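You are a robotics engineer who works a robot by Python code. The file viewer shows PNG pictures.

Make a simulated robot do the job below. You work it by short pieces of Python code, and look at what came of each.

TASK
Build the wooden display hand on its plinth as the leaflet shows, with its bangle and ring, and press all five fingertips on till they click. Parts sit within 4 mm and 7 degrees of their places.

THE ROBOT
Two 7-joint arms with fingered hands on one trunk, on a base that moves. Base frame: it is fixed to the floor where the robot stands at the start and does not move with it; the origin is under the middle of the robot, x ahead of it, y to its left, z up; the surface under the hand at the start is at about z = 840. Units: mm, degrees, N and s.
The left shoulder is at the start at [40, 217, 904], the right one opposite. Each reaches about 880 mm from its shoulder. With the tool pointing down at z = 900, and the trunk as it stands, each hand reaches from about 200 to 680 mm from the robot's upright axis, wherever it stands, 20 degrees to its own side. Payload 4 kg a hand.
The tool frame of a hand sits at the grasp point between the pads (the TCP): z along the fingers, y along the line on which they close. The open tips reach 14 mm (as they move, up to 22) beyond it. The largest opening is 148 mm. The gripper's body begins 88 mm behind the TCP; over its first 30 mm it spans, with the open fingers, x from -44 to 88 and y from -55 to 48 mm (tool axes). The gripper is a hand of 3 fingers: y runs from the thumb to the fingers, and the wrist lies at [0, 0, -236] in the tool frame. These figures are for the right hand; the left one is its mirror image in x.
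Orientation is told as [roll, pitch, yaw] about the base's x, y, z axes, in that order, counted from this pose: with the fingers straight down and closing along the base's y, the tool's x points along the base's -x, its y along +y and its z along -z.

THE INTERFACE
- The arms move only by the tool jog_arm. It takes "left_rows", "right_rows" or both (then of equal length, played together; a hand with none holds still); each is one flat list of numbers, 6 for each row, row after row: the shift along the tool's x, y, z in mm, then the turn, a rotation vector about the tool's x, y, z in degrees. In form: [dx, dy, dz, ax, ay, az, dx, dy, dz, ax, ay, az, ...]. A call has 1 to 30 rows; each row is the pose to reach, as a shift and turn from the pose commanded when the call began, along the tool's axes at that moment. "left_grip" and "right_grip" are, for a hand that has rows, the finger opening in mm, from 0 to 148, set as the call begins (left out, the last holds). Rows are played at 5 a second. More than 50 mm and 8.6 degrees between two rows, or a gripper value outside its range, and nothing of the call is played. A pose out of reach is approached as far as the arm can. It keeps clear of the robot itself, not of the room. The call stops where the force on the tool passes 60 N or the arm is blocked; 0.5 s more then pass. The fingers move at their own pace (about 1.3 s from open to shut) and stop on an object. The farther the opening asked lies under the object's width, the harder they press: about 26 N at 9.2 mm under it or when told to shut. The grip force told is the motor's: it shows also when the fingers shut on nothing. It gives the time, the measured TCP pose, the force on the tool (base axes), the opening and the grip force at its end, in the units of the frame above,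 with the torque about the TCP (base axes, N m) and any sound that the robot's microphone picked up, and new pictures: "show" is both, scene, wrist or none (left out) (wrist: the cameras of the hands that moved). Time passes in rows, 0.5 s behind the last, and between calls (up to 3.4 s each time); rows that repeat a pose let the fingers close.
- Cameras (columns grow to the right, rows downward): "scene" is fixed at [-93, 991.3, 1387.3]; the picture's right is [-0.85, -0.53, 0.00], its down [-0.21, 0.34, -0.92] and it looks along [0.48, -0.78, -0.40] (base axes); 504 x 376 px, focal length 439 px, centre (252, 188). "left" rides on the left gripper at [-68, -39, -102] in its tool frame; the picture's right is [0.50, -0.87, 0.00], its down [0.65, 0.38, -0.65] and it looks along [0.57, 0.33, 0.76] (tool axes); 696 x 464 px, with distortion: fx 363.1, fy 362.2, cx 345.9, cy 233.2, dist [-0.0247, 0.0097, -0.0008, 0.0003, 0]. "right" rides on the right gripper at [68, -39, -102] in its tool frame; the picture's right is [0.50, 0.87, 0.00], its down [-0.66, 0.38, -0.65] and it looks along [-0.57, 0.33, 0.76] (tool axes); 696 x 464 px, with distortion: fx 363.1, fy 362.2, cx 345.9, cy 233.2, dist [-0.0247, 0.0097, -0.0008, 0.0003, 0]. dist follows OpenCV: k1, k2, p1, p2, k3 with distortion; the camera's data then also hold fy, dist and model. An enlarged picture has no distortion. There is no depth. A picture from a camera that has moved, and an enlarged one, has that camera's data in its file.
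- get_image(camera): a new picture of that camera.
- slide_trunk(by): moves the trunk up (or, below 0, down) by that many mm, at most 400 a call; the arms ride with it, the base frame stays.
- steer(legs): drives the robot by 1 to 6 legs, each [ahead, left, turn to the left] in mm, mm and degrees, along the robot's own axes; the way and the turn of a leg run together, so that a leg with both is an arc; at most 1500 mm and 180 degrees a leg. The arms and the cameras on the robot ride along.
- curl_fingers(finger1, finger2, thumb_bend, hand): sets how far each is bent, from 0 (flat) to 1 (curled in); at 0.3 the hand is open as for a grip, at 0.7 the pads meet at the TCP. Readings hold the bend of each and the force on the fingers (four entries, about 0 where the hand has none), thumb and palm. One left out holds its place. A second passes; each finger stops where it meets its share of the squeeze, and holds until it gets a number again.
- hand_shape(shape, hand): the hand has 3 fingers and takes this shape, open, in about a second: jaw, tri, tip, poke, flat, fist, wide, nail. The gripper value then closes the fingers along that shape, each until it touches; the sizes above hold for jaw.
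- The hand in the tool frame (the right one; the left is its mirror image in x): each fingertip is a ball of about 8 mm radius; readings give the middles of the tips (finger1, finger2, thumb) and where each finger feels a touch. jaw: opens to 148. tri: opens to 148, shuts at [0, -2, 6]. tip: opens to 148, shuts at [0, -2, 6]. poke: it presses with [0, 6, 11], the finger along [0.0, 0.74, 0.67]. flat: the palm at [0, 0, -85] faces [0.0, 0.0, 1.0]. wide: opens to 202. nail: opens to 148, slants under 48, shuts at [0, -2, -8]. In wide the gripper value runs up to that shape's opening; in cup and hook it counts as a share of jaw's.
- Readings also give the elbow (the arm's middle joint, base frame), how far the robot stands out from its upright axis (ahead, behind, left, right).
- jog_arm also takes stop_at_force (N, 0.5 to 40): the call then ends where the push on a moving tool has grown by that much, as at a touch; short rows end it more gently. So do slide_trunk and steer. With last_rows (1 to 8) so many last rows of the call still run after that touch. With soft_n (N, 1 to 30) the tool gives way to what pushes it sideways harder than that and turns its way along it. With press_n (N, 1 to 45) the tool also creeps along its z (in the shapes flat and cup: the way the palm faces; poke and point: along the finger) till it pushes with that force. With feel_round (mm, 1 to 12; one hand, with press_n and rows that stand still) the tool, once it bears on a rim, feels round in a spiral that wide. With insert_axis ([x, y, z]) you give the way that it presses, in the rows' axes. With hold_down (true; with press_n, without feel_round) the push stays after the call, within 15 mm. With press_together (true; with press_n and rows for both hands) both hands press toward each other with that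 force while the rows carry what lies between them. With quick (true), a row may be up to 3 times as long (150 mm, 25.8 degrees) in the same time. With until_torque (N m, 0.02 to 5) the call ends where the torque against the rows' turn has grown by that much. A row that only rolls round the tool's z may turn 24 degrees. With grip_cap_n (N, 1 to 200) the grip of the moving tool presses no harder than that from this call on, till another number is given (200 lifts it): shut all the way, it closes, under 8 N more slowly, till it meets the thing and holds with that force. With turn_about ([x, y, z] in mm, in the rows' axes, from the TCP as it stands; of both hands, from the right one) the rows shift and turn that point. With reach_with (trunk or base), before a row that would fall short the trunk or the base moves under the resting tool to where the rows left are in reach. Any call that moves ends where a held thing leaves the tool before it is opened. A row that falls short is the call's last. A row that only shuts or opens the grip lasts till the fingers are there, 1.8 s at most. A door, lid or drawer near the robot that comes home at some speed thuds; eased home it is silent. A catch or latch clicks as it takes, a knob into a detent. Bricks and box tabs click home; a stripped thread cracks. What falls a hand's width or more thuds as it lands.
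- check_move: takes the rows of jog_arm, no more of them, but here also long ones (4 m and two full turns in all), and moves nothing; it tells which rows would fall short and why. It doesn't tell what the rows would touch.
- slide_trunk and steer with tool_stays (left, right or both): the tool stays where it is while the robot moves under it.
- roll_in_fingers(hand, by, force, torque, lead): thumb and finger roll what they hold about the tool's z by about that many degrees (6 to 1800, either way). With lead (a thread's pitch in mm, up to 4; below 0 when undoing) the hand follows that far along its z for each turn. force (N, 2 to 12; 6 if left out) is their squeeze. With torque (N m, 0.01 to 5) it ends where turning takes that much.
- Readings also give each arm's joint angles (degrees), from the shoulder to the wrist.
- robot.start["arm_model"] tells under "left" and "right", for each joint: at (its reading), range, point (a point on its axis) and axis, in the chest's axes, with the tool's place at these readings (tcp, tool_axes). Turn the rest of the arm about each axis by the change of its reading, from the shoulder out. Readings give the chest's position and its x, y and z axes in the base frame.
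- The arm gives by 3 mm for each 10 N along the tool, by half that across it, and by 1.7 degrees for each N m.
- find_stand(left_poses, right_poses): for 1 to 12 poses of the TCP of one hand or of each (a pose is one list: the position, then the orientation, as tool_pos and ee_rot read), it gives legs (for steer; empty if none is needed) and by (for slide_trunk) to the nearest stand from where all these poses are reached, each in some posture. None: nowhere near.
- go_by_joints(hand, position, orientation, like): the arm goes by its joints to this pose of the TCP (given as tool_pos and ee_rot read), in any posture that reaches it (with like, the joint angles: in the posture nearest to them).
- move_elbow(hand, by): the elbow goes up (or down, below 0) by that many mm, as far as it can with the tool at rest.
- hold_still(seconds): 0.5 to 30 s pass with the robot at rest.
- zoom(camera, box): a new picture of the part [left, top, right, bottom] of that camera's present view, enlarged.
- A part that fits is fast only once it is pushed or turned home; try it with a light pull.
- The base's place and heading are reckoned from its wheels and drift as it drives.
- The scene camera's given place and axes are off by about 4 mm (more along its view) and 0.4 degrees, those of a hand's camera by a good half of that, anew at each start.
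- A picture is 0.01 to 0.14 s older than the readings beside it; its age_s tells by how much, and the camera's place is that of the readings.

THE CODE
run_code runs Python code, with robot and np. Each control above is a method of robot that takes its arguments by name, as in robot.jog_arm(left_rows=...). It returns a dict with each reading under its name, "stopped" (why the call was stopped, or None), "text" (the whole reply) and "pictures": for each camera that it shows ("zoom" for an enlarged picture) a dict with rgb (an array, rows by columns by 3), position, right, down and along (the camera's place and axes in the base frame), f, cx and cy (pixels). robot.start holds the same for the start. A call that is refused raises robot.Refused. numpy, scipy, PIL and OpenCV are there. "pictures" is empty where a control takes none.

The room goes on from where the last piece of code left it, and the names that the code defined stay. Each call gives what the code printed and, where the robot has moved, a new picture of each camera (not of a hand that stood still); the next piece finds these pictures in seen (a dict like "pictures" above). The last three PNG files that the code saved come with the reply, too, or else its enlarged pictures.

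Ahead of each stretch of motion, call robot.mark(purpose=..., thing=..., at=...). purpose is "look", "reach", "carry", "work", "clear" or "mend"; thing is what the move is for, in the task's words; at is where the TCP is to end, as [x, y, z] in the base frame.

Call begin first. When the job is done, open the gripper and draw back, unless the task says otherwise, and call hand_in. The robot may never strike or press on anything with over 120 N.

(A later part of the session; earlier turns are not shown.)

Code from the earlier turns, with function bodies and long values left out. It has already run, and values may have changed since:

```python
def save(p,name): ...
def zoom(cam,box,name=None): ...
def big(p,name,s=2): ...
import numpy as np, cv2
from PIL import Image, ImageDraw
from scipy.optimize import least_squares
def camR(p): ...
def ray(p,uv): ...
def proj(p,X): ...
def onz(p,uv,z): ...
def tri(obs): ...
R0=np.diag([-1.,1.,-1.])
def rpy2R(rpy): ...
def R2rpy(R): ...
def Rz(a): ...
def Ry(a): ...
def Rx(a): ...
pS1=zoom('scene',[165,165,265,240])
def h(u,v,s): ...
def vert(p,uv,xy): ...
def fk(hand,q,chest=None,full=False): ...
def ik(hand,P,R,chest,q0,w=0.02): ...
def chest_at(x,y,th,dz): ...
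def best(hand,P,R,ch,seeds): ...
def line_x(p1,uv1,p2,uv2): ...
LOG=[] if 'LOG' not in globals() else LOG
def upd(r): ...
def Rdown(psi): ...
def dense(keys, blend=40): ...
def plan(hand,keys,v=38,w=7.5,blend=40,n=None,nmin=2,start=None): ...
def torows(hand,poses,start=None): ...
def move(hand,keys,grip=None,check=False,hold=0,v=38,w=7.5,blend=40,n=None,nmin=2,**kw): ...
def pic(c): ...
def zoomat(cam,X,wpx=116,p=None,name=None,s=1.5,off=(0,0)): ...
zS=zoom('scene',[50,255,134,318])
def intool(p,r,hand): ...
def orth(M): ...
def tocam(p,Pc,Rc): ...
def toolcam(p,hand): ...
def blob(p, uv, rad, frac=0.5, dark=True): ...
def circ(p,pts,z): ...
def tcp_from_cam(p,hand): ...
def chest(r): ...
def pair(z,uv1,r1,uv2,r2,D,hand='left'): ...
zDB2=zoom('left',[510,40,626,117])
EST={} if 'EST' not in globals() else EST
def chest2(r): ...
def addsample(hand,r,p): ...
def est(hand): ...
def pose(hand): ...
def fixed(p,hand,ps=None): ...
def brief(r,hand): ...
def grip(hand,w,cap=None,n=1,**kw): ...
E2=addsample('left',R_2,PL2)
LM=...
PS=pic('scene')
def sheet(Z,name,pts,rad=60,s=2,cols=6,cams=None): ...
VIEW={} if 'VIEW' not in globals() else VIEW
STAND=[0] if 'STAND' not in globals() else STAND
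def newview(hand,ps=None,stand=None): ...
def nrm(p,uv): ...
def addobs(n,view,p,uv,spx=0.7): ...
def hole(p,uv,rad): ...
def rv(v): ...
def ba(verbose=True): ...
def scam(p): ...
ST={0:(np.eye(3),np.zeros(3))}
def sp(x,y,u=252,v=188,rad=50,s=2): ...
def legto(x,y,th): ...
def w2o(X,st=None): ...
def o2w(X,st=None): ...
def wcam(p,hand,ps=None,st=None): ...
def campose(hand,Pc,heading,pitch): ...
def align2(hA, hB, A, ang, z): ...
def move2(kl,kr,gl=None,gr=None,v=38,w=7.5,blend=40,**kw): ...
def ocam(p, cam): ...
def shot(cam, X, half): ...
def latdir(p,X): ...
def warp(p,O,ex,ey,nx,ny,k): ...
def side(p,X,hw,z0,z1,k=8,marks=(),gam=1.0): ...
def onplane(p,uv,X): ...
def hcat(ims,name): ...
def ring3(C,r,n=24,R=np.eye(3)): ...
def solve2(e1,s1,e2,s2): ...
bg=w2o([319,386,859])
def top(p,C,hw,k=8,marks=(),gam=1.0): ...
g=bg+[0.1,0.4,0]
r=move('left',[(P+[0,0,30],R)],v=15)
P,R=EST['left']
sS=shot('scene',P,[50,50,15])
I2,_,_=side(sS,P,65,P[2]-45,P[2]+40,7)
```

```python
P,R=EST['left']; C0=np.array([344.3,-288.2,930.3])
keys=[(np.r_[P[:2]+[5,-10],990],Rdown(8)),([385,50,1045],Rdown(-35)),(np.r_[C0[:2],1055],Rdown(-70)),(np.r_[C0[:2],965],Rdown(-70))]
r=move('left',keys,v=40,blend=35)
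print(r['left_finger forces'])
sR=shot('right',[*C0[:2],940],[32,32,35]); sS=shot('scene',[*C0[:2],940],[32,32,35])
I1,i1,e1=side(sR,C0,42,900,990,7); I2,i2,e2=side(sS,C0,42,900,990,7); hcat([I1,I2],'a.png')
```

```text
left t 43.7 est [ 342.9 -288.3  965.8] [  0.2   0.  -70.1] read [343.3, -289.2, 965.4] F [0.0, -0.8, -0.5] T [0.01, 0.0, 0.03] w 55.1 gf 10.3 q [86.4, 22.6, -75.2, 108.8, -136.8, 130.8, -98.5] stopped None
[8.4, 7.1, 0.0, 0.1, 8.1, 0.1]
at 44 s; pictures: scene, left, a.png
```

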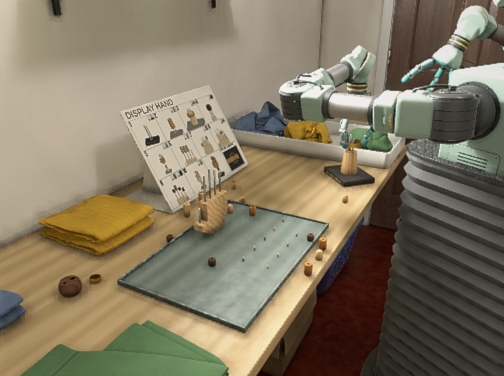

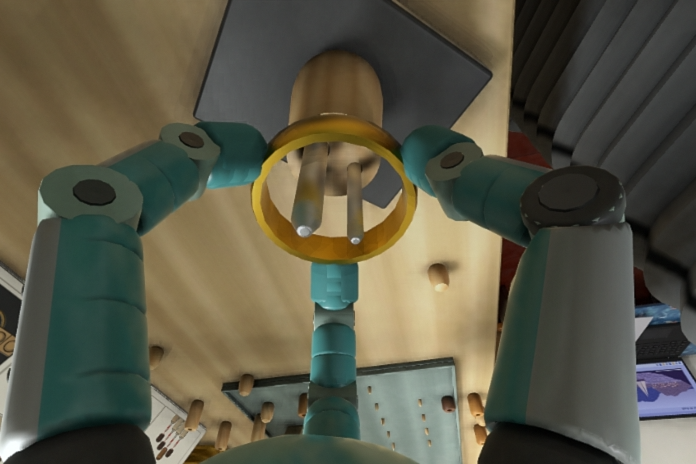

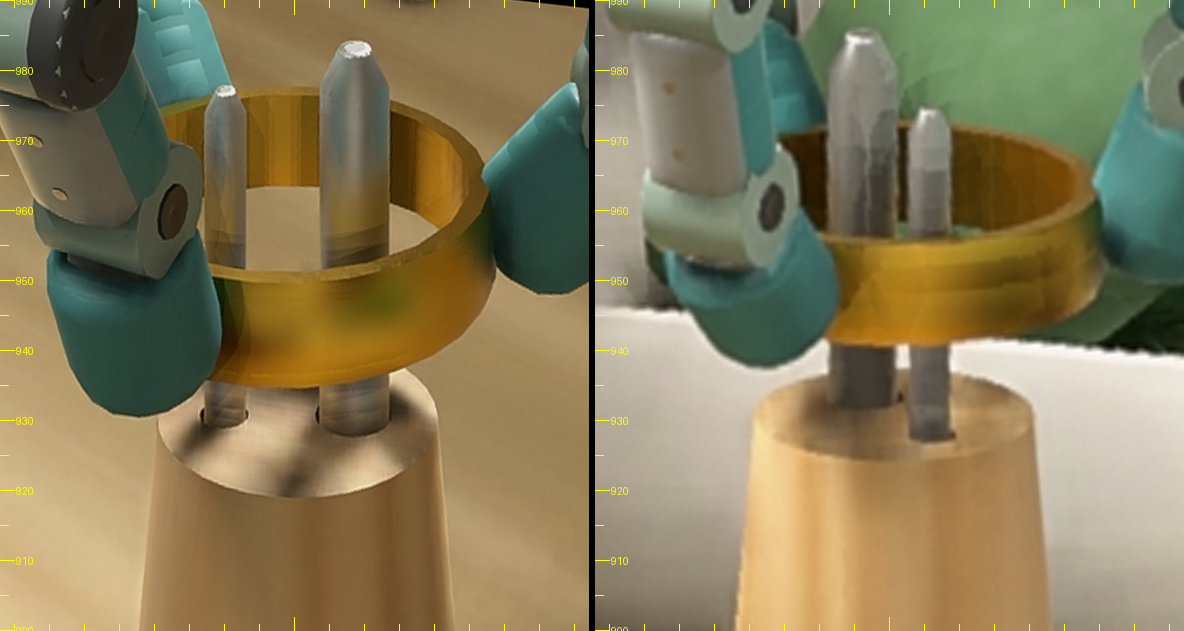

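```python
P,R=EST['left']; D=solve2(e1,1.5,e2,0.0); Pn=P+D
r=move('left',[(Pn-[0,0,12],R),(np.r_[Pn[:2],902],R)],v=10,blend=4,stop_at_force=4)
if r['stopped'] is None:
    robot.mark(purpose='clear',thing='bangle',at=[344,-289,1030])
    r=grip('left',72)
sR=shot('right',[*C0[:2],900],[32,32,50]); sS=shot('scene',[*C0[:2],900],[32,32,50])
I1,i1,e1=side(sR,C0,50,830,950,5); I2,i2,e2=side(sS,C0,50,830,950,5); hcat([I1,I2],'a.png')
```

```text
left t 46.9 est [ 343.9 -289.8  902.6] [  0.2   0.  -70.1] read [344.3, -289.1, 902.5] F [-0.8, 0.4, -0.6] T [0.01, -0.02, 0.02] w 55.1 gf 10.1 q [78.9, 22.9, -77.6, 109.2, -142.0, 126.0, -96.9] stopped None
left t 48.3 est [ 344.2 -290.1  902.4] [  0.2  -0.  -70.1] read [344.4, -289.6, 902.3] F [0.1, -0.2, -0.1] T [-0.04, 0.03, 0.02] w 71.5 gf 0.1 q [78.9, 22.9, -77.6, 109.1, -142.0, 125.9, -96.9] stopped None
   tips [[-36.9, 21.3, 5.9], [37.2, 22.0, 5.5], [-0.6, -44.3, 5.7]] [0.1, 0.0, 0.0, 0.0, 0.1, 0.1] [0.51, 0.51, 0.5]
at 48 s; pictures: scene, left, a.png
```

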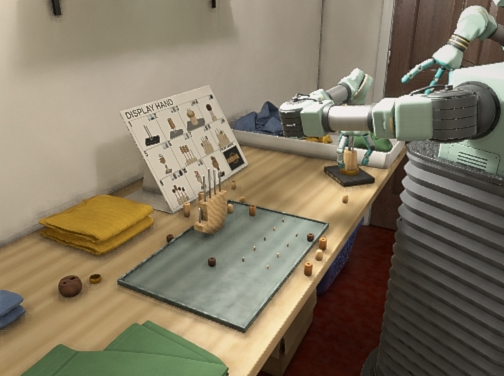

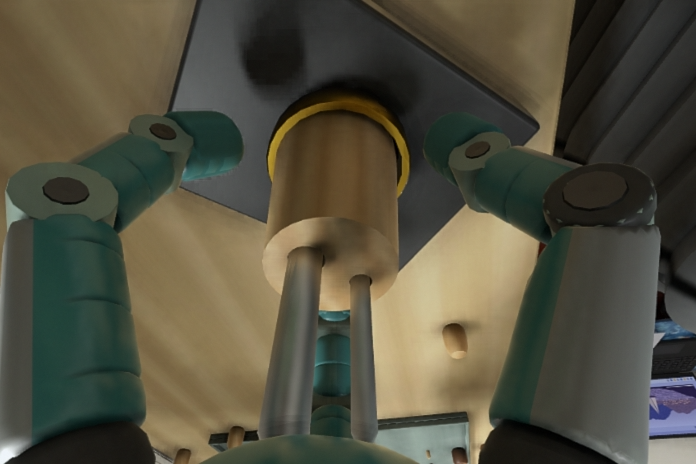

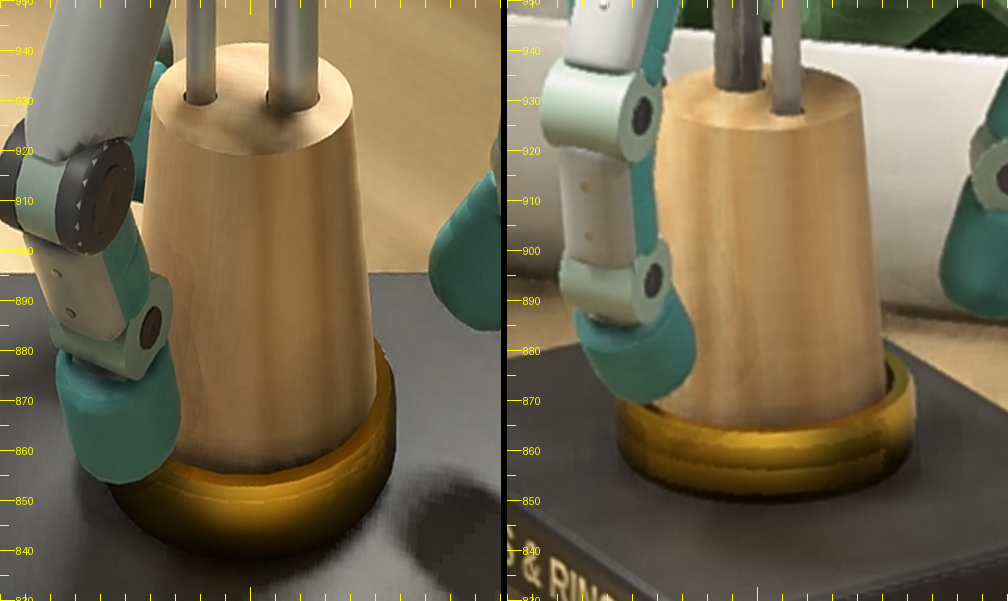

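```python
P,R=EST['left']
zs=scam(zS); print([onz(zs,h(*uv,2),870) for uv in [(176,337),(271,280)]], onz(zs,h(541,261,2),847.5))
robot.mark(purpose='reach',thing='wrist ball',at=[594,572,862])
r=move('left',[(np.r_[P[:2],1040],R),([420,0,1060],Rdown(-35)),([440,200,1070],Rdown(0))],v=42)
leg=legto(-97,160,-23.3); print(leg)
r=upd(robot.steer(legs=[leg])); STAND[0]=2; ST[2]=ST[1]
brief(r,'left'); brief(r,'right'); print(r['robot x, y, heading'],r['stands out'],r['chest position'])
```

```text
[array([596.439, 579.321, 870.   ]), array([596.551, 560.896, 870.   ])] [591.218 513.838 847.5  ]
left t 53.3 est [ 439.4  200.5 1070.8] [-0.1  0.2  0.1] read [440.3, 201.0, 1070.9] F [-0.7, -0.1, -0.1] T [-0.04, -0.01, -0.01] w 71.9 gf 0.1 q [118.6, 85.8, -90.5, 98.0, -155.1, 161.1, -124.5] stopped None
[-140.8, 301.6, 0.0]
left t 55.6 est [ 433.5  527.  1071.6] [ 0.1  0.3 -0.4] read [435.3, 527.0, 1072.1] F [0.8, 0.0, -0.6] T [0.02, 0.03, -0.02] w 71.9 gf 0.1 q [118.5, 85.6, -90.5, 97.9, -155.0, 161.1, -124.3] stopped None
right t 55.6 est [ 179.  -193.6 1096.6] [ 14.8 -23.5   0.3] read [179.0, -194.4, 1096.9] F [-0.7, 0.1, 0.0] T [0.03, -0.03, 0.0] w 147.5 gf 0.0 q [104.1, 64.9, -72.3, 128.3, -101.0, 99.0, 100.6] stopped None
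[-96.8, 161.1, -23.4] [450.0, 276.0, 642.0, 607.0] [-93.8, 157.5, 1150.5]
at 56 s; pictures: scene, right, left
```

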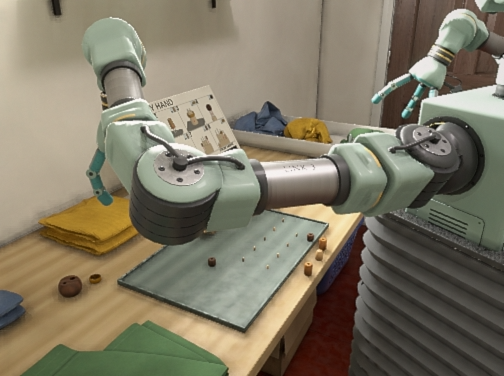

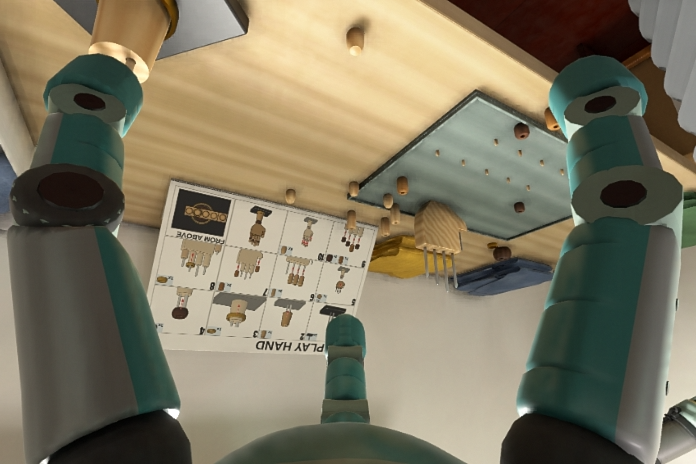

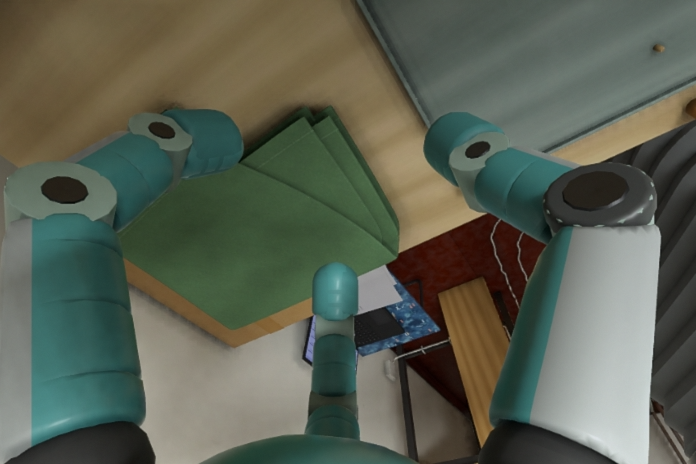

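```python
print(r['left_elbow'],[ (l['t'],l['left_elbow']) for l in LOG if 'left_elbow' in l][-12:])
PR7=pic('right'); vR7=newview('right')
ZR7={n:zoomat('right',LM[n],116,wcam(PR7,'right')) for n in ['T5','T1','M1','DB','DC','L2','L1','little','ringp','T3']}
sheet(ZR7,'b.png',LM,50,2,5,cams=lambda z:wcam(z,'right'))
zPalmR=zoom('right',[370,190,520,295]); Image.fromarray(np.asarray(zPalmR['rgb']).astype(np.uint8)).rotate(180).resize((1392,920),Image.LANCZOS).save('a.png')
```

```text
[219.8, 656.1, 1177.6] [(17.8, [366.5, -5.6, 1308.1]), (23.9, [394.8, -20.7, 1223.1]), (25.9, [394.8, -20.7, 1223.1]), (31.0, [44.3, 376.4, 1119.7]), (35.1, [40.9, 373.7, 1091.4]), (36.1, [37.6, 373.5, 1089.1]), (37.6, [39.5, 371.4, 1105.3]), (43.7, [401.1, -21.2, 1138.8]), (46.9, [396.1, -17.1, 1091.8]), (48.3, [395.1, -18.4, 1092.5]), (53.3, [224.7, 326.5, 1176.0]), (55.6, [219.8, 656.1, 1177.6])]
at 56 s; pictures: b.png, a.png
```

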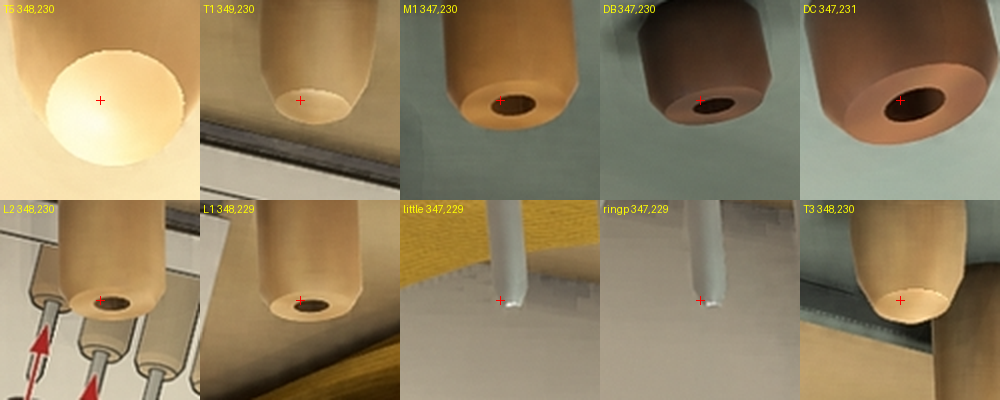

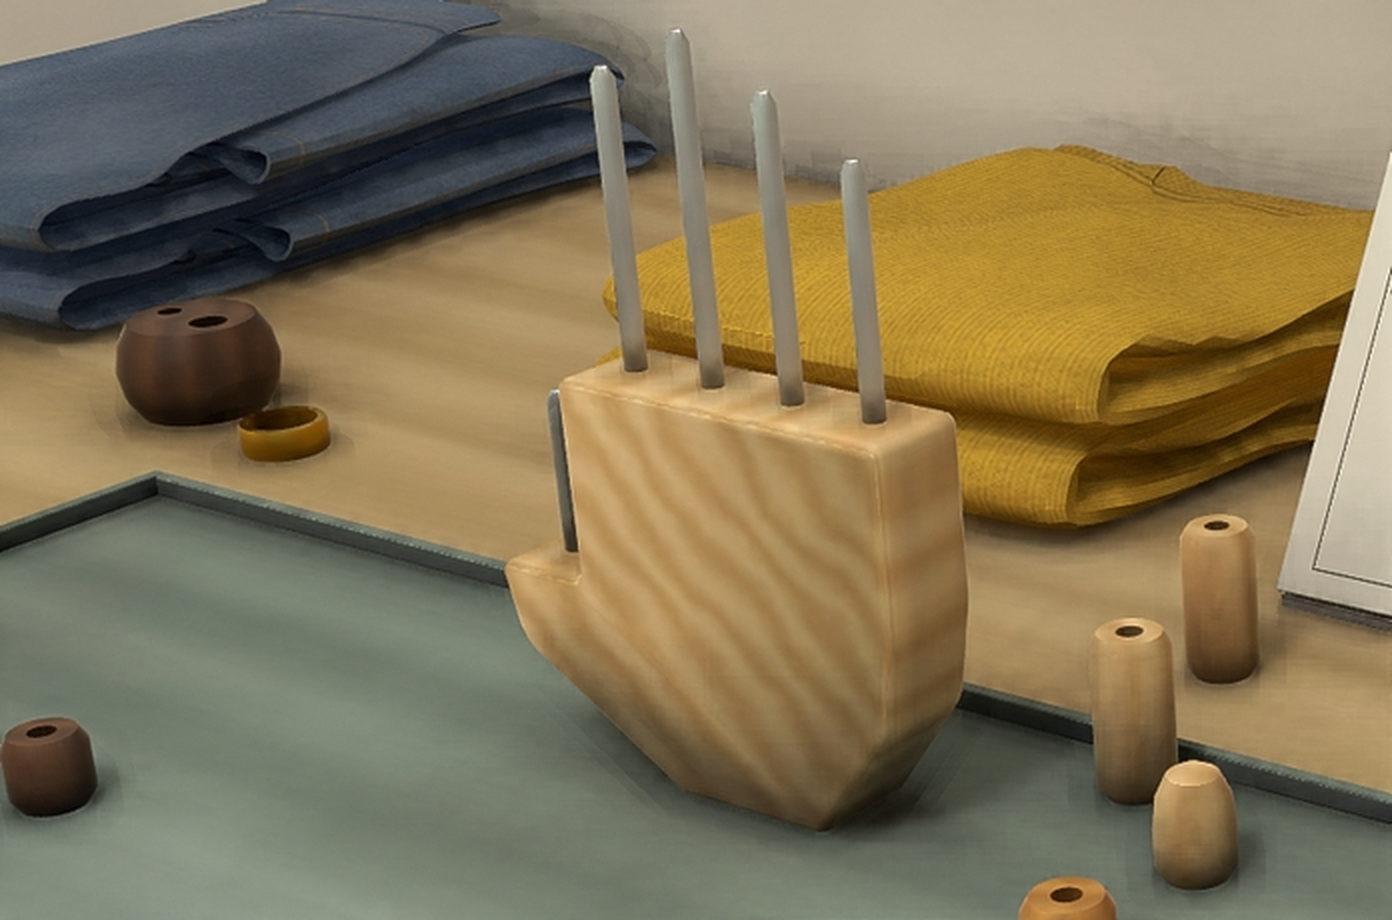

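```python
for n,(xy,uv) in dict(T5=((116,108),(348,230)),T1=((313,106),(349,230)),M1=((513,105),(347,230)),DB=((713,106),(347,230)),DC=((915,104),(347,231)),L2=((113,303),(348,230)),L1=((312,305),(348,229)),little=((513,304),(347,229)),ringp=((713,304),(347,229)),T3=((912,306),(348,230))).items():
    addobs(n,vR7,ZR7[n],sp(*xy,*uv,50,2),1.0)
def r180(u,v): return (695-((u+.5)/2-.5),459-((v+.5)/2-.5))
LM.update(middle=[502,229,1013],index=[501,251,1003],thumbp=[500,276,925],ballA=[596.5,561,870],ballB=[596.4,579,870],ring=[591,514,847.5])
for n,a,b in [('middle',(677,31),(444,38)),('index',(601,68),(393,109)),('thumbp',(555,392),(348,441))]:
    addobs(n,vR7,zPalmR,r180(*a),1); addobs(n,'S',pS1,h(*b,2),1)
for n,a,b in [('ballA',(208,321),(271,280)),('ballB',(170,311),(176,337)),('ring',(283,420),(541,261))]:
    addobs(n,vR7,zPalmR,r180(*a),1); addobs(n,'S',zS,h(*b,2),1)
addobs('L3',vR7,zPalmR,r180(1130,631),1)
x=ba()
for n in ['little','ringp','middle','index','thumbp','ballA','ballB','ring']: print(n,LM[n].round(2))
pins=np.array([LM[n] for n in ['little','ringp','middle','index','thumbp']]); uP=np.polyfit(pins[:,1],pins[:,0],1); print(uP)
uu=np.array([uP[0],1,0]); uu/=np.linalg.norm(uu); nn=np.cross(uu,[0,0,1.]); Cp=pins[:4].mean(0); Cp[2]=0; print(Cp,(pins-Cp)@uu,(pins-Cp)@nn,np.degrees(np.arctan2(uu[1],uu[0])))
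wr=wcam(zPalmR,'right'); ws=scam(pS1); ims=[]
for cam_ in (wr,ws):
    O=Cp-13*nn+75*uu+[0,0,950]; im=warp(cam_,O,-uu,np.array([0,0,-1.]),130*5,110*5,5); I=Image.fromarray(im); d_=ImageDraw.Draw(I)
    for s_ in range(-50,75,10): d_.line([(75-s_)*5,0,(75-s_)*5,550],fill=(255,255,0) if s_==0 else (120,120,60)); d_.text(((75-s_)*5+2,2),str(s_),fill=(255,255,255))
    for z_ in range(850,950,10): d_.line([0,(950-z_)*5,650,(950-z_)*5],fill=(120,120,60)); d_.text((2,(950-z_)*5),str(z_),fill=(255,255,255))
    ims.append(I)
hcat(ims,'a.png')
```

```text
scene [-0.21  0.24  5.95 -0.1  -0.09  0.1 ] left [ 2.75 -3.2  -0.81 -0.1   0.1  -0.2 ] right [ 2.39 -0.12 -1.73  0.14  0.16 -0.06]
{'table': 839.39, 'tray': 6.09, 'long': 37.98, 'med': 27.01, 'dark': 17.03, 'tip': 23.02, 'fore': 70.13, 'peg': 9.04} {1: array([-1.  , -3.68, -0.24]), 2: array([-0.67, -4.78, -0.33])}
rms 0.34 bad []
little [504.29 185.84 991.32]
ringp [ 502.91  207.5  1002.47]
middle [ 501.88  228.98 1012.24]
index [ 500.25  251.1  1002.32]
thumbp [498.34 276.08 928.22]
ballA [599.68 558.88 867.54]
ballB [599.72 577.3  867.43]
ring [589.82 514.69 848.36]
[ -0.065 516.497]
[502.331 218.357   0.   ] [-32.576 -10.868  10.63   32.814  57.858] [-0.157 -0.132  0.238  0.051 -0.233] 93.72399252496227
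at 56 s; pictures: a.png
```

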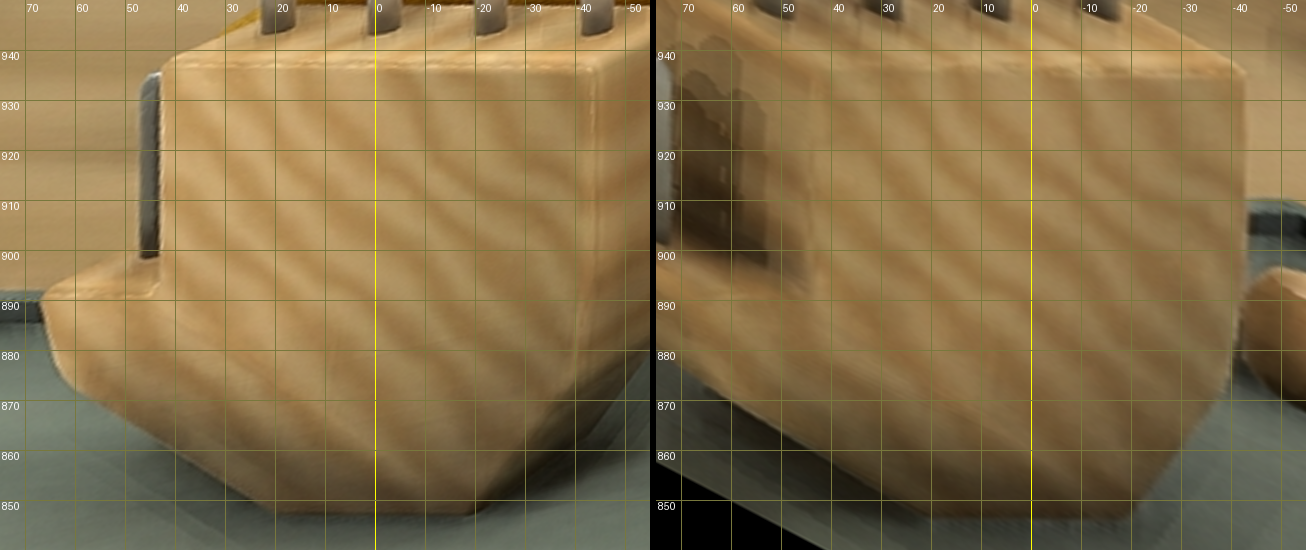

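```python
bl=w2o(LM['ballA']+(LM['ballB']-LM['ballA'])*8.1/18.4); print(bl, onz(scam(PS),(25,312),850), onz(scam(PS),(100,255),840))
keys=[(np.r_[bl[:2]+[-15,-3],975],Rdown(26)),(np.r_[bl[:2],925],Rdown(30))]
move('left',keys+[(np.r_[bl[:2],860],Rdown(30))],check=True)
robot.mark(purpose='reach',thing='wrist ball',at=[float(bl[0]),float(bl[1]),861])
r=move('left',keys,grip=64); print(r['left_elbow'])
vB=newview('left'); sL=shot('left',bl,[26,26,14]); big(sL,'a.png',1.5)
I1,_=top(sL,bl,30,10); I1.save('b.png')
```

```text
[596.493 573.242 867.49 ] [608.848 658.588 850.   ] [659.317 444.045 840.   ]
10 rows: every row is in reach
left fingertips at the last pose, as now bent (base frame): [[619.0, 613.0, 853.0], [554.0, 576.0, 853.0], [619.0, 537.0, 853.0]]
left t 58.0 est [596.9 575.  924.3] [-0.1 -0.  29.9] read [597.7, 574.7, 924.4] F [-0.1, -0.1, 0.2] T [0.0, 0.01, 0.0] w 64.4 gf 0.1 q [88.8, 66.4, -84.2, 48.0, -130.9, 113.7, -92.3] stopped None
[314.2, 567.4, 1151.5]
at 58 s; pictures: scene, left, a.png, b.png
```

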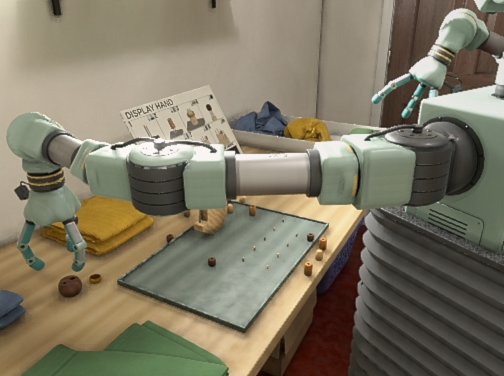

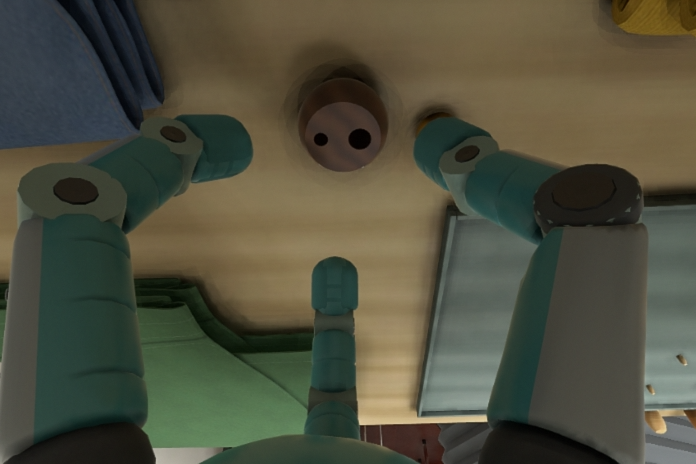

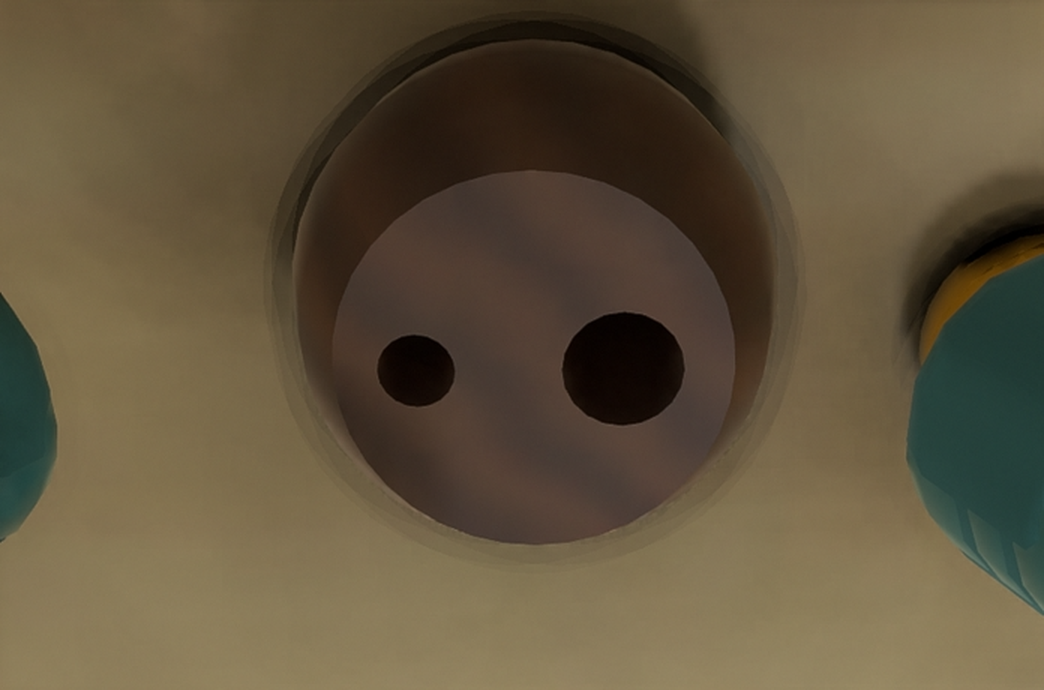

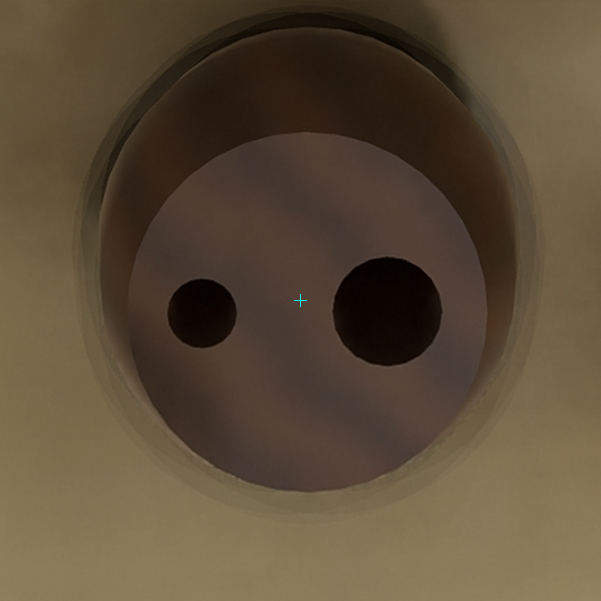

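```python
addobs('ballA',vB,sL,hole(sL,h(623,368,1.5),39)); addobs('ballB',vB,sL,hole(sL,h(416,370,1.5),25))
g=bl+[-1.2,-0.8,0]
r=move('left',[(np.r_[g[:2],875],Rdown(30)),(np.r_[g[:2],859.5],Rdown(30))],grip=58,v=16,stop_at_force=5)
sL=shot('left',bl,[26,26,14]); I1,_=top(sL,np.r_[EST['left'][0][:2],867.5],30,10); I1.save('b.png')
```

```text
left t 61.2 est [594.8 573.8 859.9] [-0.  -0.1 29.9] read [595.2, 574.2, 860.6] F [0.7, -1.2, 0.7] T [-0.01, -0.02, 0.0] w 58.2 gf 0.0 q [78.3, 66.2, -80.7, 48.3, -125.0, 103.4, -86.8] stopped None
at 61 s; pictures: scene, left, b.png
```

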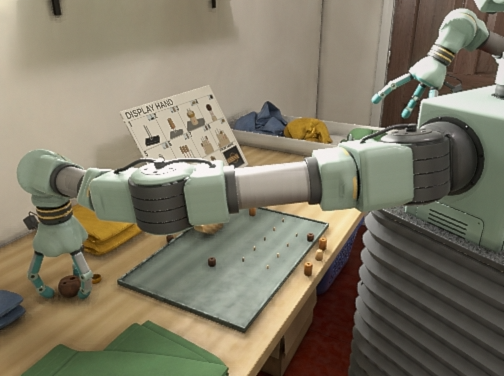

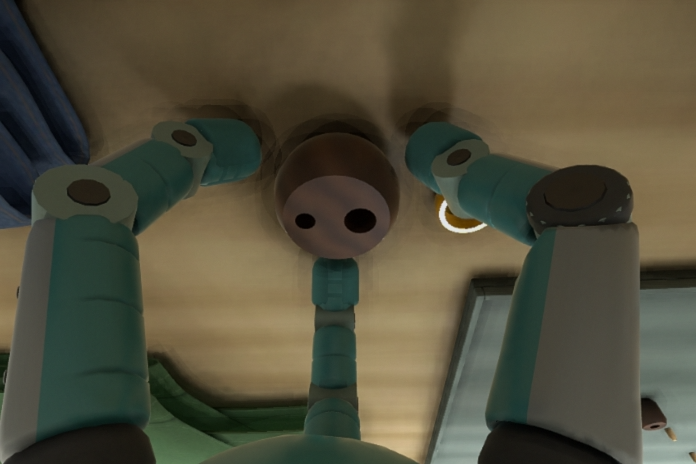

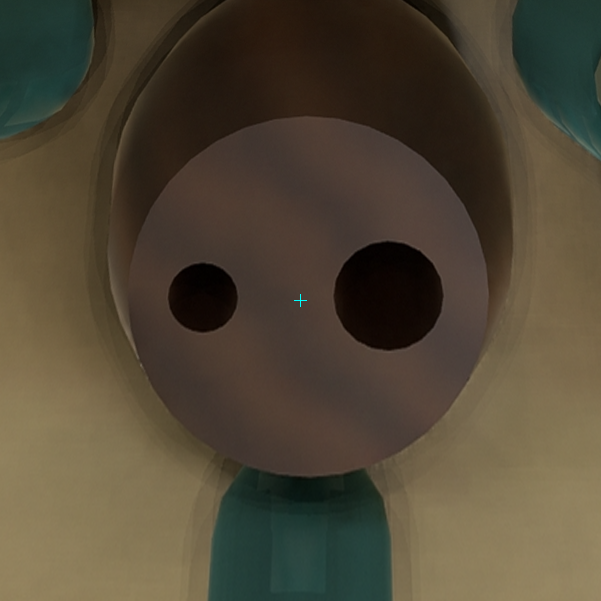

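```python
vB2=newview('left'); pb_=lambda X: proj(sL,X)[0]
Pc=np.r_[EST['left'][0][:2],867.5]
addobs('ballA',vB2,sL,hole(sL,pb_(Pc+[0.45,-8.85,0]),5.4*sL['f']/125)); addobs('ballB',vB2,sL,hole(sL,pb_(Pc+[0.25,9.7,0]),3.4*sL['f']/125))
r=grip('left',30,cap=14)
P,R=EST['left']
robot.mark(purpose='carry',thing='wrist ball',at=[344,-288,951])
r=move('left',[(P+[0,0,60],R),([440,480,1050],Rdown(40))],blend=30); print(r['left_finger forces'],r['left_elbow'])
zb=zoom('left',[230,110,440,270]); big(zb,'a.png',1.5)
```

```text
left t 62.5 est [594.8 573.9 859.8] [-0.  -0.1 29.9] read [595.2, 574.4, 860.4] F [0.3, -0.1, 0.1] T [-0.02, 0.0, 0.02] w 41.9 gf 13.6 q [78.3, 66.2, -80.7, 48.3, -125.0, 103.4, -86.8] stopped None
   tips [[-23.5, 13.6, 4.4], [23.5, 14.4, 5.0], [-0.3, -28.0, 5.6]] [12.5, 11.5, 0.0, 0.1, 12.3, 0.0] [0.6, 0.6, 0.58]
left t 65.0 est [ 441.1  479.2 1050.6] [-0.2  0.1 39.8] read [441.0, 478.7, 1050.5] F [-0.3, 0.6, -0.9] T [0.02, -0.01, -0.02] w 42.4 gf 13.8 q [105.6, 82.1, -81.5, 102.5, -142.3, 147.8, -64.3] stopped None
[12.4, 10.7, 0.1, 0.1, 12.6, 0.0] [238.5, 640.1, 1174.9]
at 65 s; pictures: scene, left, a.png
```

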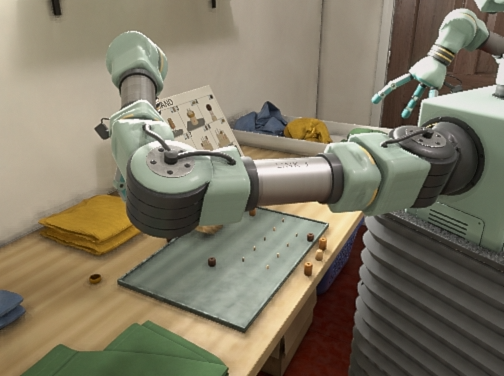

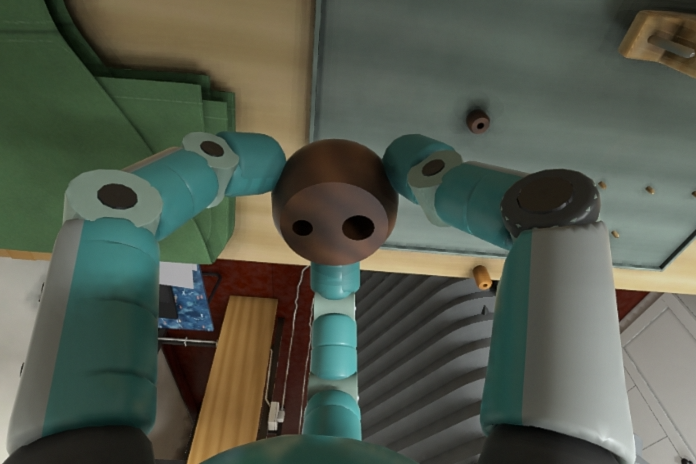

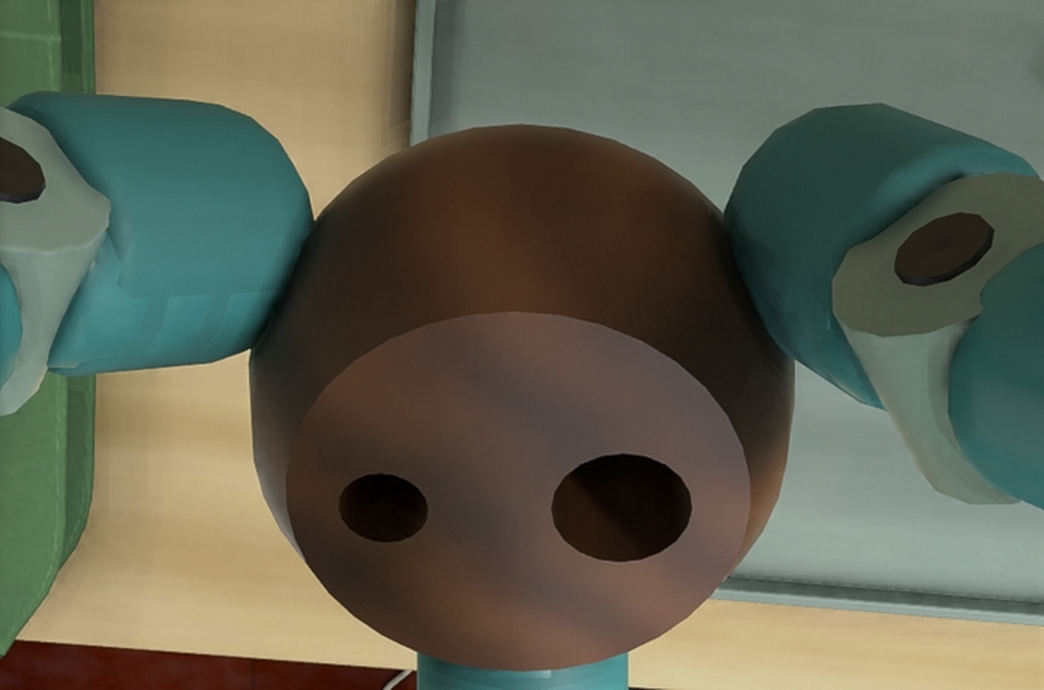

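```python
lib8=r'''
from scipy.ndimage import map_coordinates
def edges(p,pts,nrmls,rng):
    g=cv2.GaussianBlur(np.asarray(p['rgb']).astype(np.float32),(0,0),1.0); t=np.arange(-rng,rng+.01,0.25); out=[]; st=[]
    for c,d in zip(pts,nrmls):
        v=np.array([map_coordinates(g[:,:,k],[c[1]-.5+t*d[1],c[0]-.5+t*d[0]],order=1,mode='nearest') for k in range(3)])
        dv=np.linalg.norm(np.gradient(v,axis=1),axis=0); i=int(np.argmax(dv*(1-0.3*(t/rng)**2)))
        lo,hi=max(0,i-6),min(len(t),i+7); w=np.clip(dv[lo:hi]-0.5*dv[i],0,None)+1e-9
        out.append(c+d*(t[lo:hi]@w/w.sum())); st.append(dv[i])
    return np.array(out),np.array(st)
def fitcirc(p,circles,C,R,free='xyzabc',rngs=(14,6,3),freeR=False,draw=None):
    # circles: (cx,cy,cz,r) in the part's frame (z up); C,R: first guess of its pose in the frame of p
    a=np.linspace(0,2*np.pi,60,endpoint=False); U=np.c_[np.cos(a),np.sin(a),0*a]; C=np.array(C,float); R=np.array(R,float)
    rad=np.array([c[3] for c in circles],float); ctr=[np.array(c[:3],float) for c in circles]; fi=['xyzabc'.index(k) for k in free]
    def unpack(x):
        v=np.zeros(6); v[fi]=x[:len(fi)]; return C+v[:3],rv(v[3:])@R,(rad+x[len(fi):] if freeR else rad)
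    def pr(Cc,Rc,rd): return [proj(p,Cc+(c+r_*U)@Rc.T) for c,r_ in zip(ctr,rd)]
    x=np.zeros(len(fi)+(len(rad) if freeR else 0))
    for rng in rngs:
        cur=pr(*unpack(x)); N=[]
        for q in cur:
            tg=np.roll(q,-1,0)-np.roll(q,1,0); tg/=np.linalg.norm(tg,axis=1)[:,None]; N.append(np.c_[tg[:,1],-tg[:,0]])
        Q=np.vstack(cur); N=np.vstack(N); E,st=edges(p,Q,N,rng); w=np.clip(st/np.median(st),0.1,1)
        f=lambda x:((np.vstack(pr(*unpack(x)))-E)*N).sum(1)*w
        s=least_squares(f,x,loss='cauchy',f_scale=max(0.5,rng/6)); x=s.x
    Cc,Rc,rd=unpack(x)
    if draw:
        I=Image.fromarray(np.asarray(p['rgb']).astype(np.uint8)); I=I.resize((I.width*3//2,I.height*3//2),Image.LANCZOS); d=ImageDraw.Draw(I)
        for u,v in np.vstack(pr(Cc,Rc,rd))[::2]*1.5: d.ellipse([u-1,v-1,u+1,v+1],fill=(0,255,0))
        I.save(draw)
    return Cc,Rc,rd,float(np.median(np.abs(s.fun)))
def lean(R):
    z=R[:,2]; return np.degrees(z[:2]/z[2]).round(2)
'''
open('lib8.py','w').write(lib8); exec(lib8)
x=ba()
BALL=[(0,0,0,17.9),(8.05,0,0,5.42),(-10.45,0,0,3.43)]
def level(p,hand='left'):
    # camera in the frame of an ideal upright tool at the origin with yaw 0
    return fixed(p,hand,(np.zeros(3),R0))
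# on the table first: sizes
Cc,Rc,rd,e=fitcirc(ocam(sL,'left') if False else sL,BALL,Pc+[0.4,-0.8,0],Rz(-89.2),free='xyabc',freeR=True); print(Cc,lean(Rc),rd,e,np.degrees(np.arctan2(Rc[1,0],Rc[0,0])))
BALL=[(c[0],c[1],0,r_) for c,r_ in zip(BALL,rd)]
lz=level(zb); C0_=onz(lz,h(519,490,1.5),9)
Cc,Rc,rd,e=fitcirc(lz,BALL,C0_,Rz(-119.2),rngs=(20,8,3),draw='a.png'); print(Cc,lean(Rc),e,np.degrees(np.arctan2(Rc[1,0],Rc[0,0])))
HB=(Cc,Rc)
leg=legto(-87,-173,-23.3); print(leg)
r=upd(robot.steer(legs=[leg])); STAND[0]=3; ST[3]=ST[1]
brief(r,'left'); brief(r,'right'); print(r['robot x, y, heading'],r['chest position'])
```

```text
scene [-0.29 -0.09  6.6  -0.1  -0.1   0.11] left [ 2.58 -3.37 -1.02 -0.1   0.09 -0.21] right [ 2.18 -0.09 -1.86  0.13  0.17 -0.06]
{'table': 839.57, 'tray': 6.1, 'long': 38.18, 'med': 27.2, 'dark': 17.23, 'tip': 23.21, 'fore': 70.29, 'peg': 9.23} {1: array([-0.91, -3.4 , -0.24]), 2: array([-0.32, -4.68, -0.36])}
rms 0.33 bad []
[595.191 573.086 867.5  ] [-0.11 -0.08] [18.044  5.435  3.441] 0.14001181254523515 -89.518440562443
[-0.154  0.011 10.579] [ 0.14 -0.18] 0.1301194748047255 -119.96432431738553
[141.4, -302.9, 0.1]
left t 67.7 est [ 451.5  148.1 1050. ] [-0.1  0.1 40.1] read [451.5, 147.2, 1050.5] F [-0.1, 0.3, -0.5] T [0.01, -0.01, 0.0] w 42.3 gf 13.8 q [105.5, 82.0, -81.5, 102.4, -142.2, 147.8, -64.3] stopped None
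right t 67.7 est [ 192.5 -521.8 1095.7] [ 14.7 -23.5   0.6] read [192.7, -522.3, 1096.0] F [-0.2, 0.1, 0.5] T [0.01, 0.0, 0.0] w 147.5 gf 0.0 q [104.1, 64.9, -72.3, 128.4, -101.0, 99.0, 100.7] stopped None
[-84.9, -171.9, -23.5] [-81.8, -171.5, 1149.3]
at 68 s; pictures: scene, right, left, a.png
```

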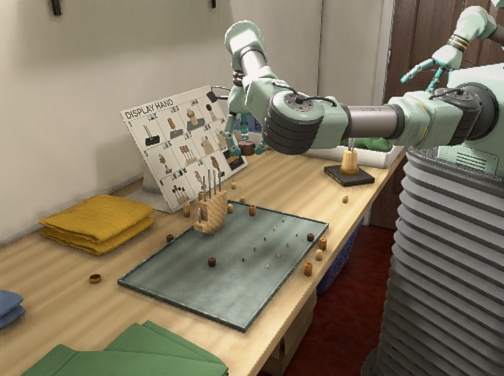

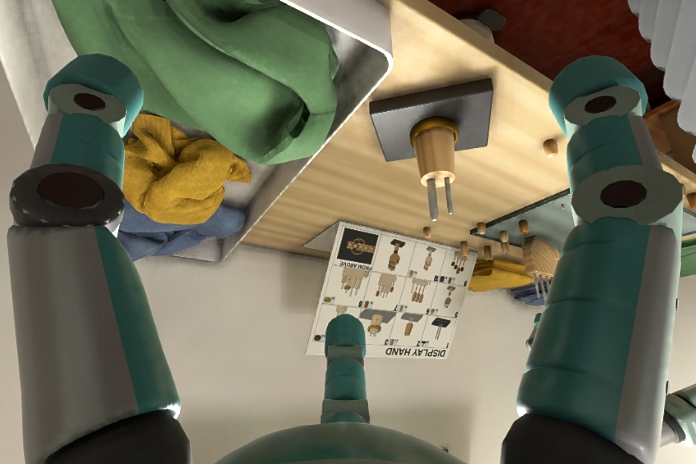

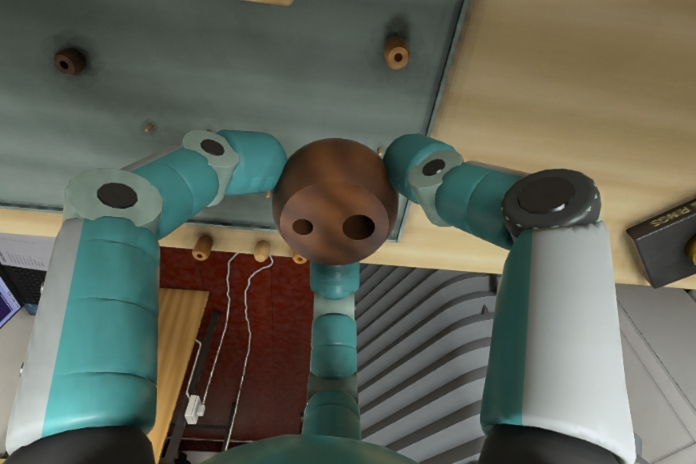

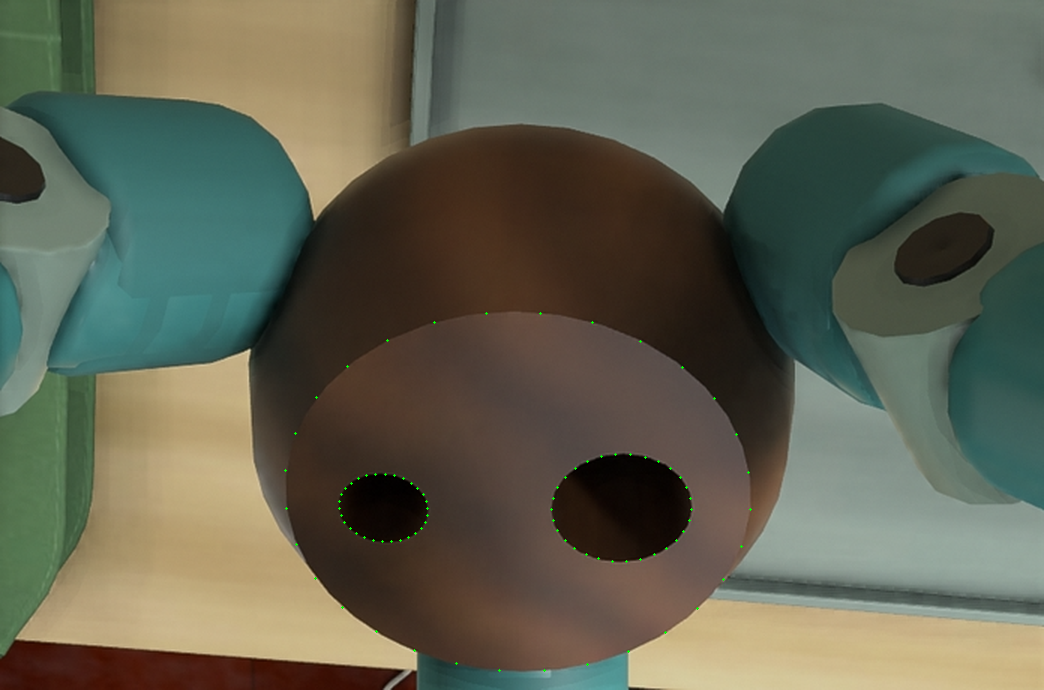

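```python
cz=wcam(zDB2,'left',E2,0); c0=onz(cz,h(575,406,1.5),LM['DB'][2])
print(fitcirc(cz,[(0,0,0,6.7),(0,0,0,2.9)],c0,np.eye(3),free='xy',freeR=True,rngs=(14,6,3)))
cz=wcam(ZR7['T5'],'right',(VIEW[vR7]['P'],VIEW[vR7]['R']),2); c0=onz(cz,sp(116,108,348,230),LM['T5'][2])
print(fitcirc(cz,[(0,0,0,5.7)],c0,np.eye(3),free='xy',freeR=True,rngs=(8,4,3)))
PR8=pic('right'); vR8=newview('right'); PL8=pic('left'); vL8=newview('left')
ZR8={n:zoomat('right',LM[n],116,wcam(PR8,'right')) for n in ['rodA','rodB','T5','M1','L2']}
sheet(ZR8,'a.png',LM,50,2,5,cams=lambda z:wcam(z,'right'))
ZL8={n:zoomat('left',LM[n],116,wcam(PL8,'left')) for n in ['M1','DB','M3','T4']}
sheet(ZL8,'b.png',LM,100,1,5,cams=lambda z:wcam(z,'left'))
```

```text
(array([411.763, 349.364, 862.908]), array([[1., 0., 0.],
       [0., 1., 0.],
       [0., 0., 1.]]), array([7.181, 3.061]), 0.11351512119849701)
(array([ 285.205, -113.548,  862.787]), array([[1., 0., 0.],
       [0., 1., 0.],
       [0., 0., 1.]]), array([5.578]), 0.07068037813511313)
at 68 s; pictures: a.png, b.png
```

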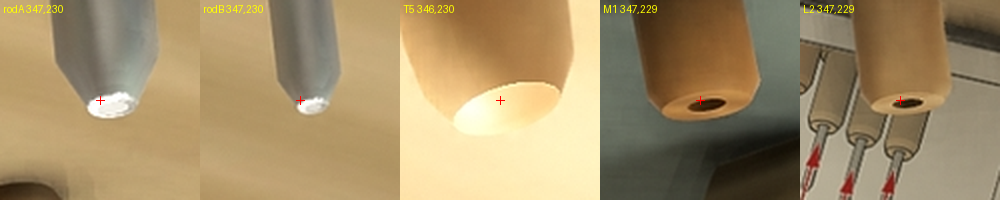

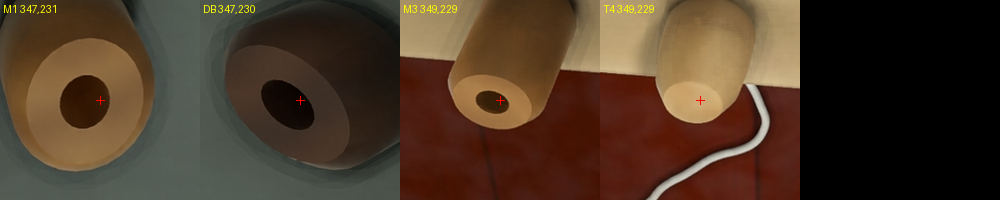

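```python
for n,(xy,uv) in dict(rodA=((112,105),(347,230)),rodB=((313,105),(347,230)),T5=((507,108),(346,230)),M1=((706,105),(347,229)),L2=((907,103),(347,229))).items():
    addobs(n,vR8,ZR8[n],sp(*xy,*uv,50,2),1.0)
for n,(xy,uv) in dict(M1=((85,102),(347,231)),DB=((288,104),(347,230)),M3=((492,102),(349,229)),T4=((697,102),(349,229))).items():
    addobs(n,vL8,ZL8[n],sp(*xy,*uv,100,1),1.2)
x=ba()
A=w2o(LM['rodA']); B=w2o(LM['rodB']); ROW=-40.1-0.24-np.degrees(np.arctan2(ST[3][0][1,0],ST[3][0][0,0])); print(A,B,ROW)
C0=A+(B-A)*8.05/18.5
def place(held,C,ang):
    # tool pose that puts the held part's frame upright at C, its x toward ang
    Cc,Rc=held; Rw=Rz(ang)@Rc.T; return np.array(C)-Rw@Cc, Rw@R0
tg=place(HB,np.r_[C0[:2],1023],ROW); print(tg[0],R2rpy(tg[1]))
keys=[(tg[0]+[10,50,42],Rdown(76)),tg]
move('left',keys+[(tg[0]-[0,0,66],tg[1])],check=True)
robot.mark(purpose='carry',thing='wrist ball',at=[float(tg[0][0]),float(tg[0][1]),948])
r=move('left',keys); print(r['left_elbow'])
P,R=EST['left']
zb=zoom('left',[230,110,440,270]); Cc,Rc,rd,e=fitcirc(level(zb),BALL,*HB,rngs=(8,3)); HB=(Cc,Rc); print(Cc,lean(Rc),e)
Rw=R@R0.T; Ct=P+Rw@Cc; Rt=Rw@Rc
mk=[A,B,Ct+Rt@[8.05,0,0],Ct+Rt@[-10.45,0,0]]+list(ring3(Ct,18.04,R=Rt))+list(ring3(Ct+Rt@[0,0,-28],18.04,R=Rt))
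sR=shot('right',[*C0[:2],1000],[25,25,35]); sS=shot('scene',[*C0[:2],1000],[25,25,35])
I1,i1,e1=side(sR,C0,32,965,1040,9,mk,0.7); I2,i2,e2=side(sS,C0,32,965,1040,9,mk,0.7); hcat([I1,I2],'a.png')
```

```text
scene [-0.48 -0.29  6.64 -0.1  -0.09  0.11] left [ 2.49 -3.45 -1.1  -0.09  0.07 -0.22] right [ 2.05 -0.15 -1.92  0.13  0.18 -0.07]
{'table': 839.61, 'tray': 6.14, 'long': 38.26, 'med': 27.24, 'dark': 17.24, 'tip': 23.29, 'fore': 70.32, 'peg': 9.21} {1: array([-1.02, -3.34, -0.25]), 2: array([-0.32, -4.7 , -0.36]), 3: array([-0.77, -5.2 , -0.32])}
rms 0.37 bad []
[ 350.585 -291.444  983.309] [ 336.463 -279.559  977.336] -40.01659514539967
[ 344.515 -286.103 1012.421] [-0.179 -0.138 79.948]
16 rows: every row is in reach
left fingertips at the last pose, as now bent (base frame): [[337.0, -260.0, 941.0], [329.0, -306.0, 940.0], [373.0, -291.0, 941.0]]
left t 71.8 est [ 344.6 -287.3 1013.1] [-0.3 -0.3 79.8] read [344.8, -287.5, 1012.8] F [-0.4, -0.7, 0.4] T [0.04, 0.0, 0.01] w 42.3 gf 14.4 q [91.1, 21.7, -72.4, 107.0, -135.4, 136.6, 48.1] stopped None
[402.1, -26.9, 1167.6]
[ 0.304 -0.847 11.011] [ 0.12 -0.63] 0.10699067471115543
at 72 s; pictures: scene, left, a.png
```

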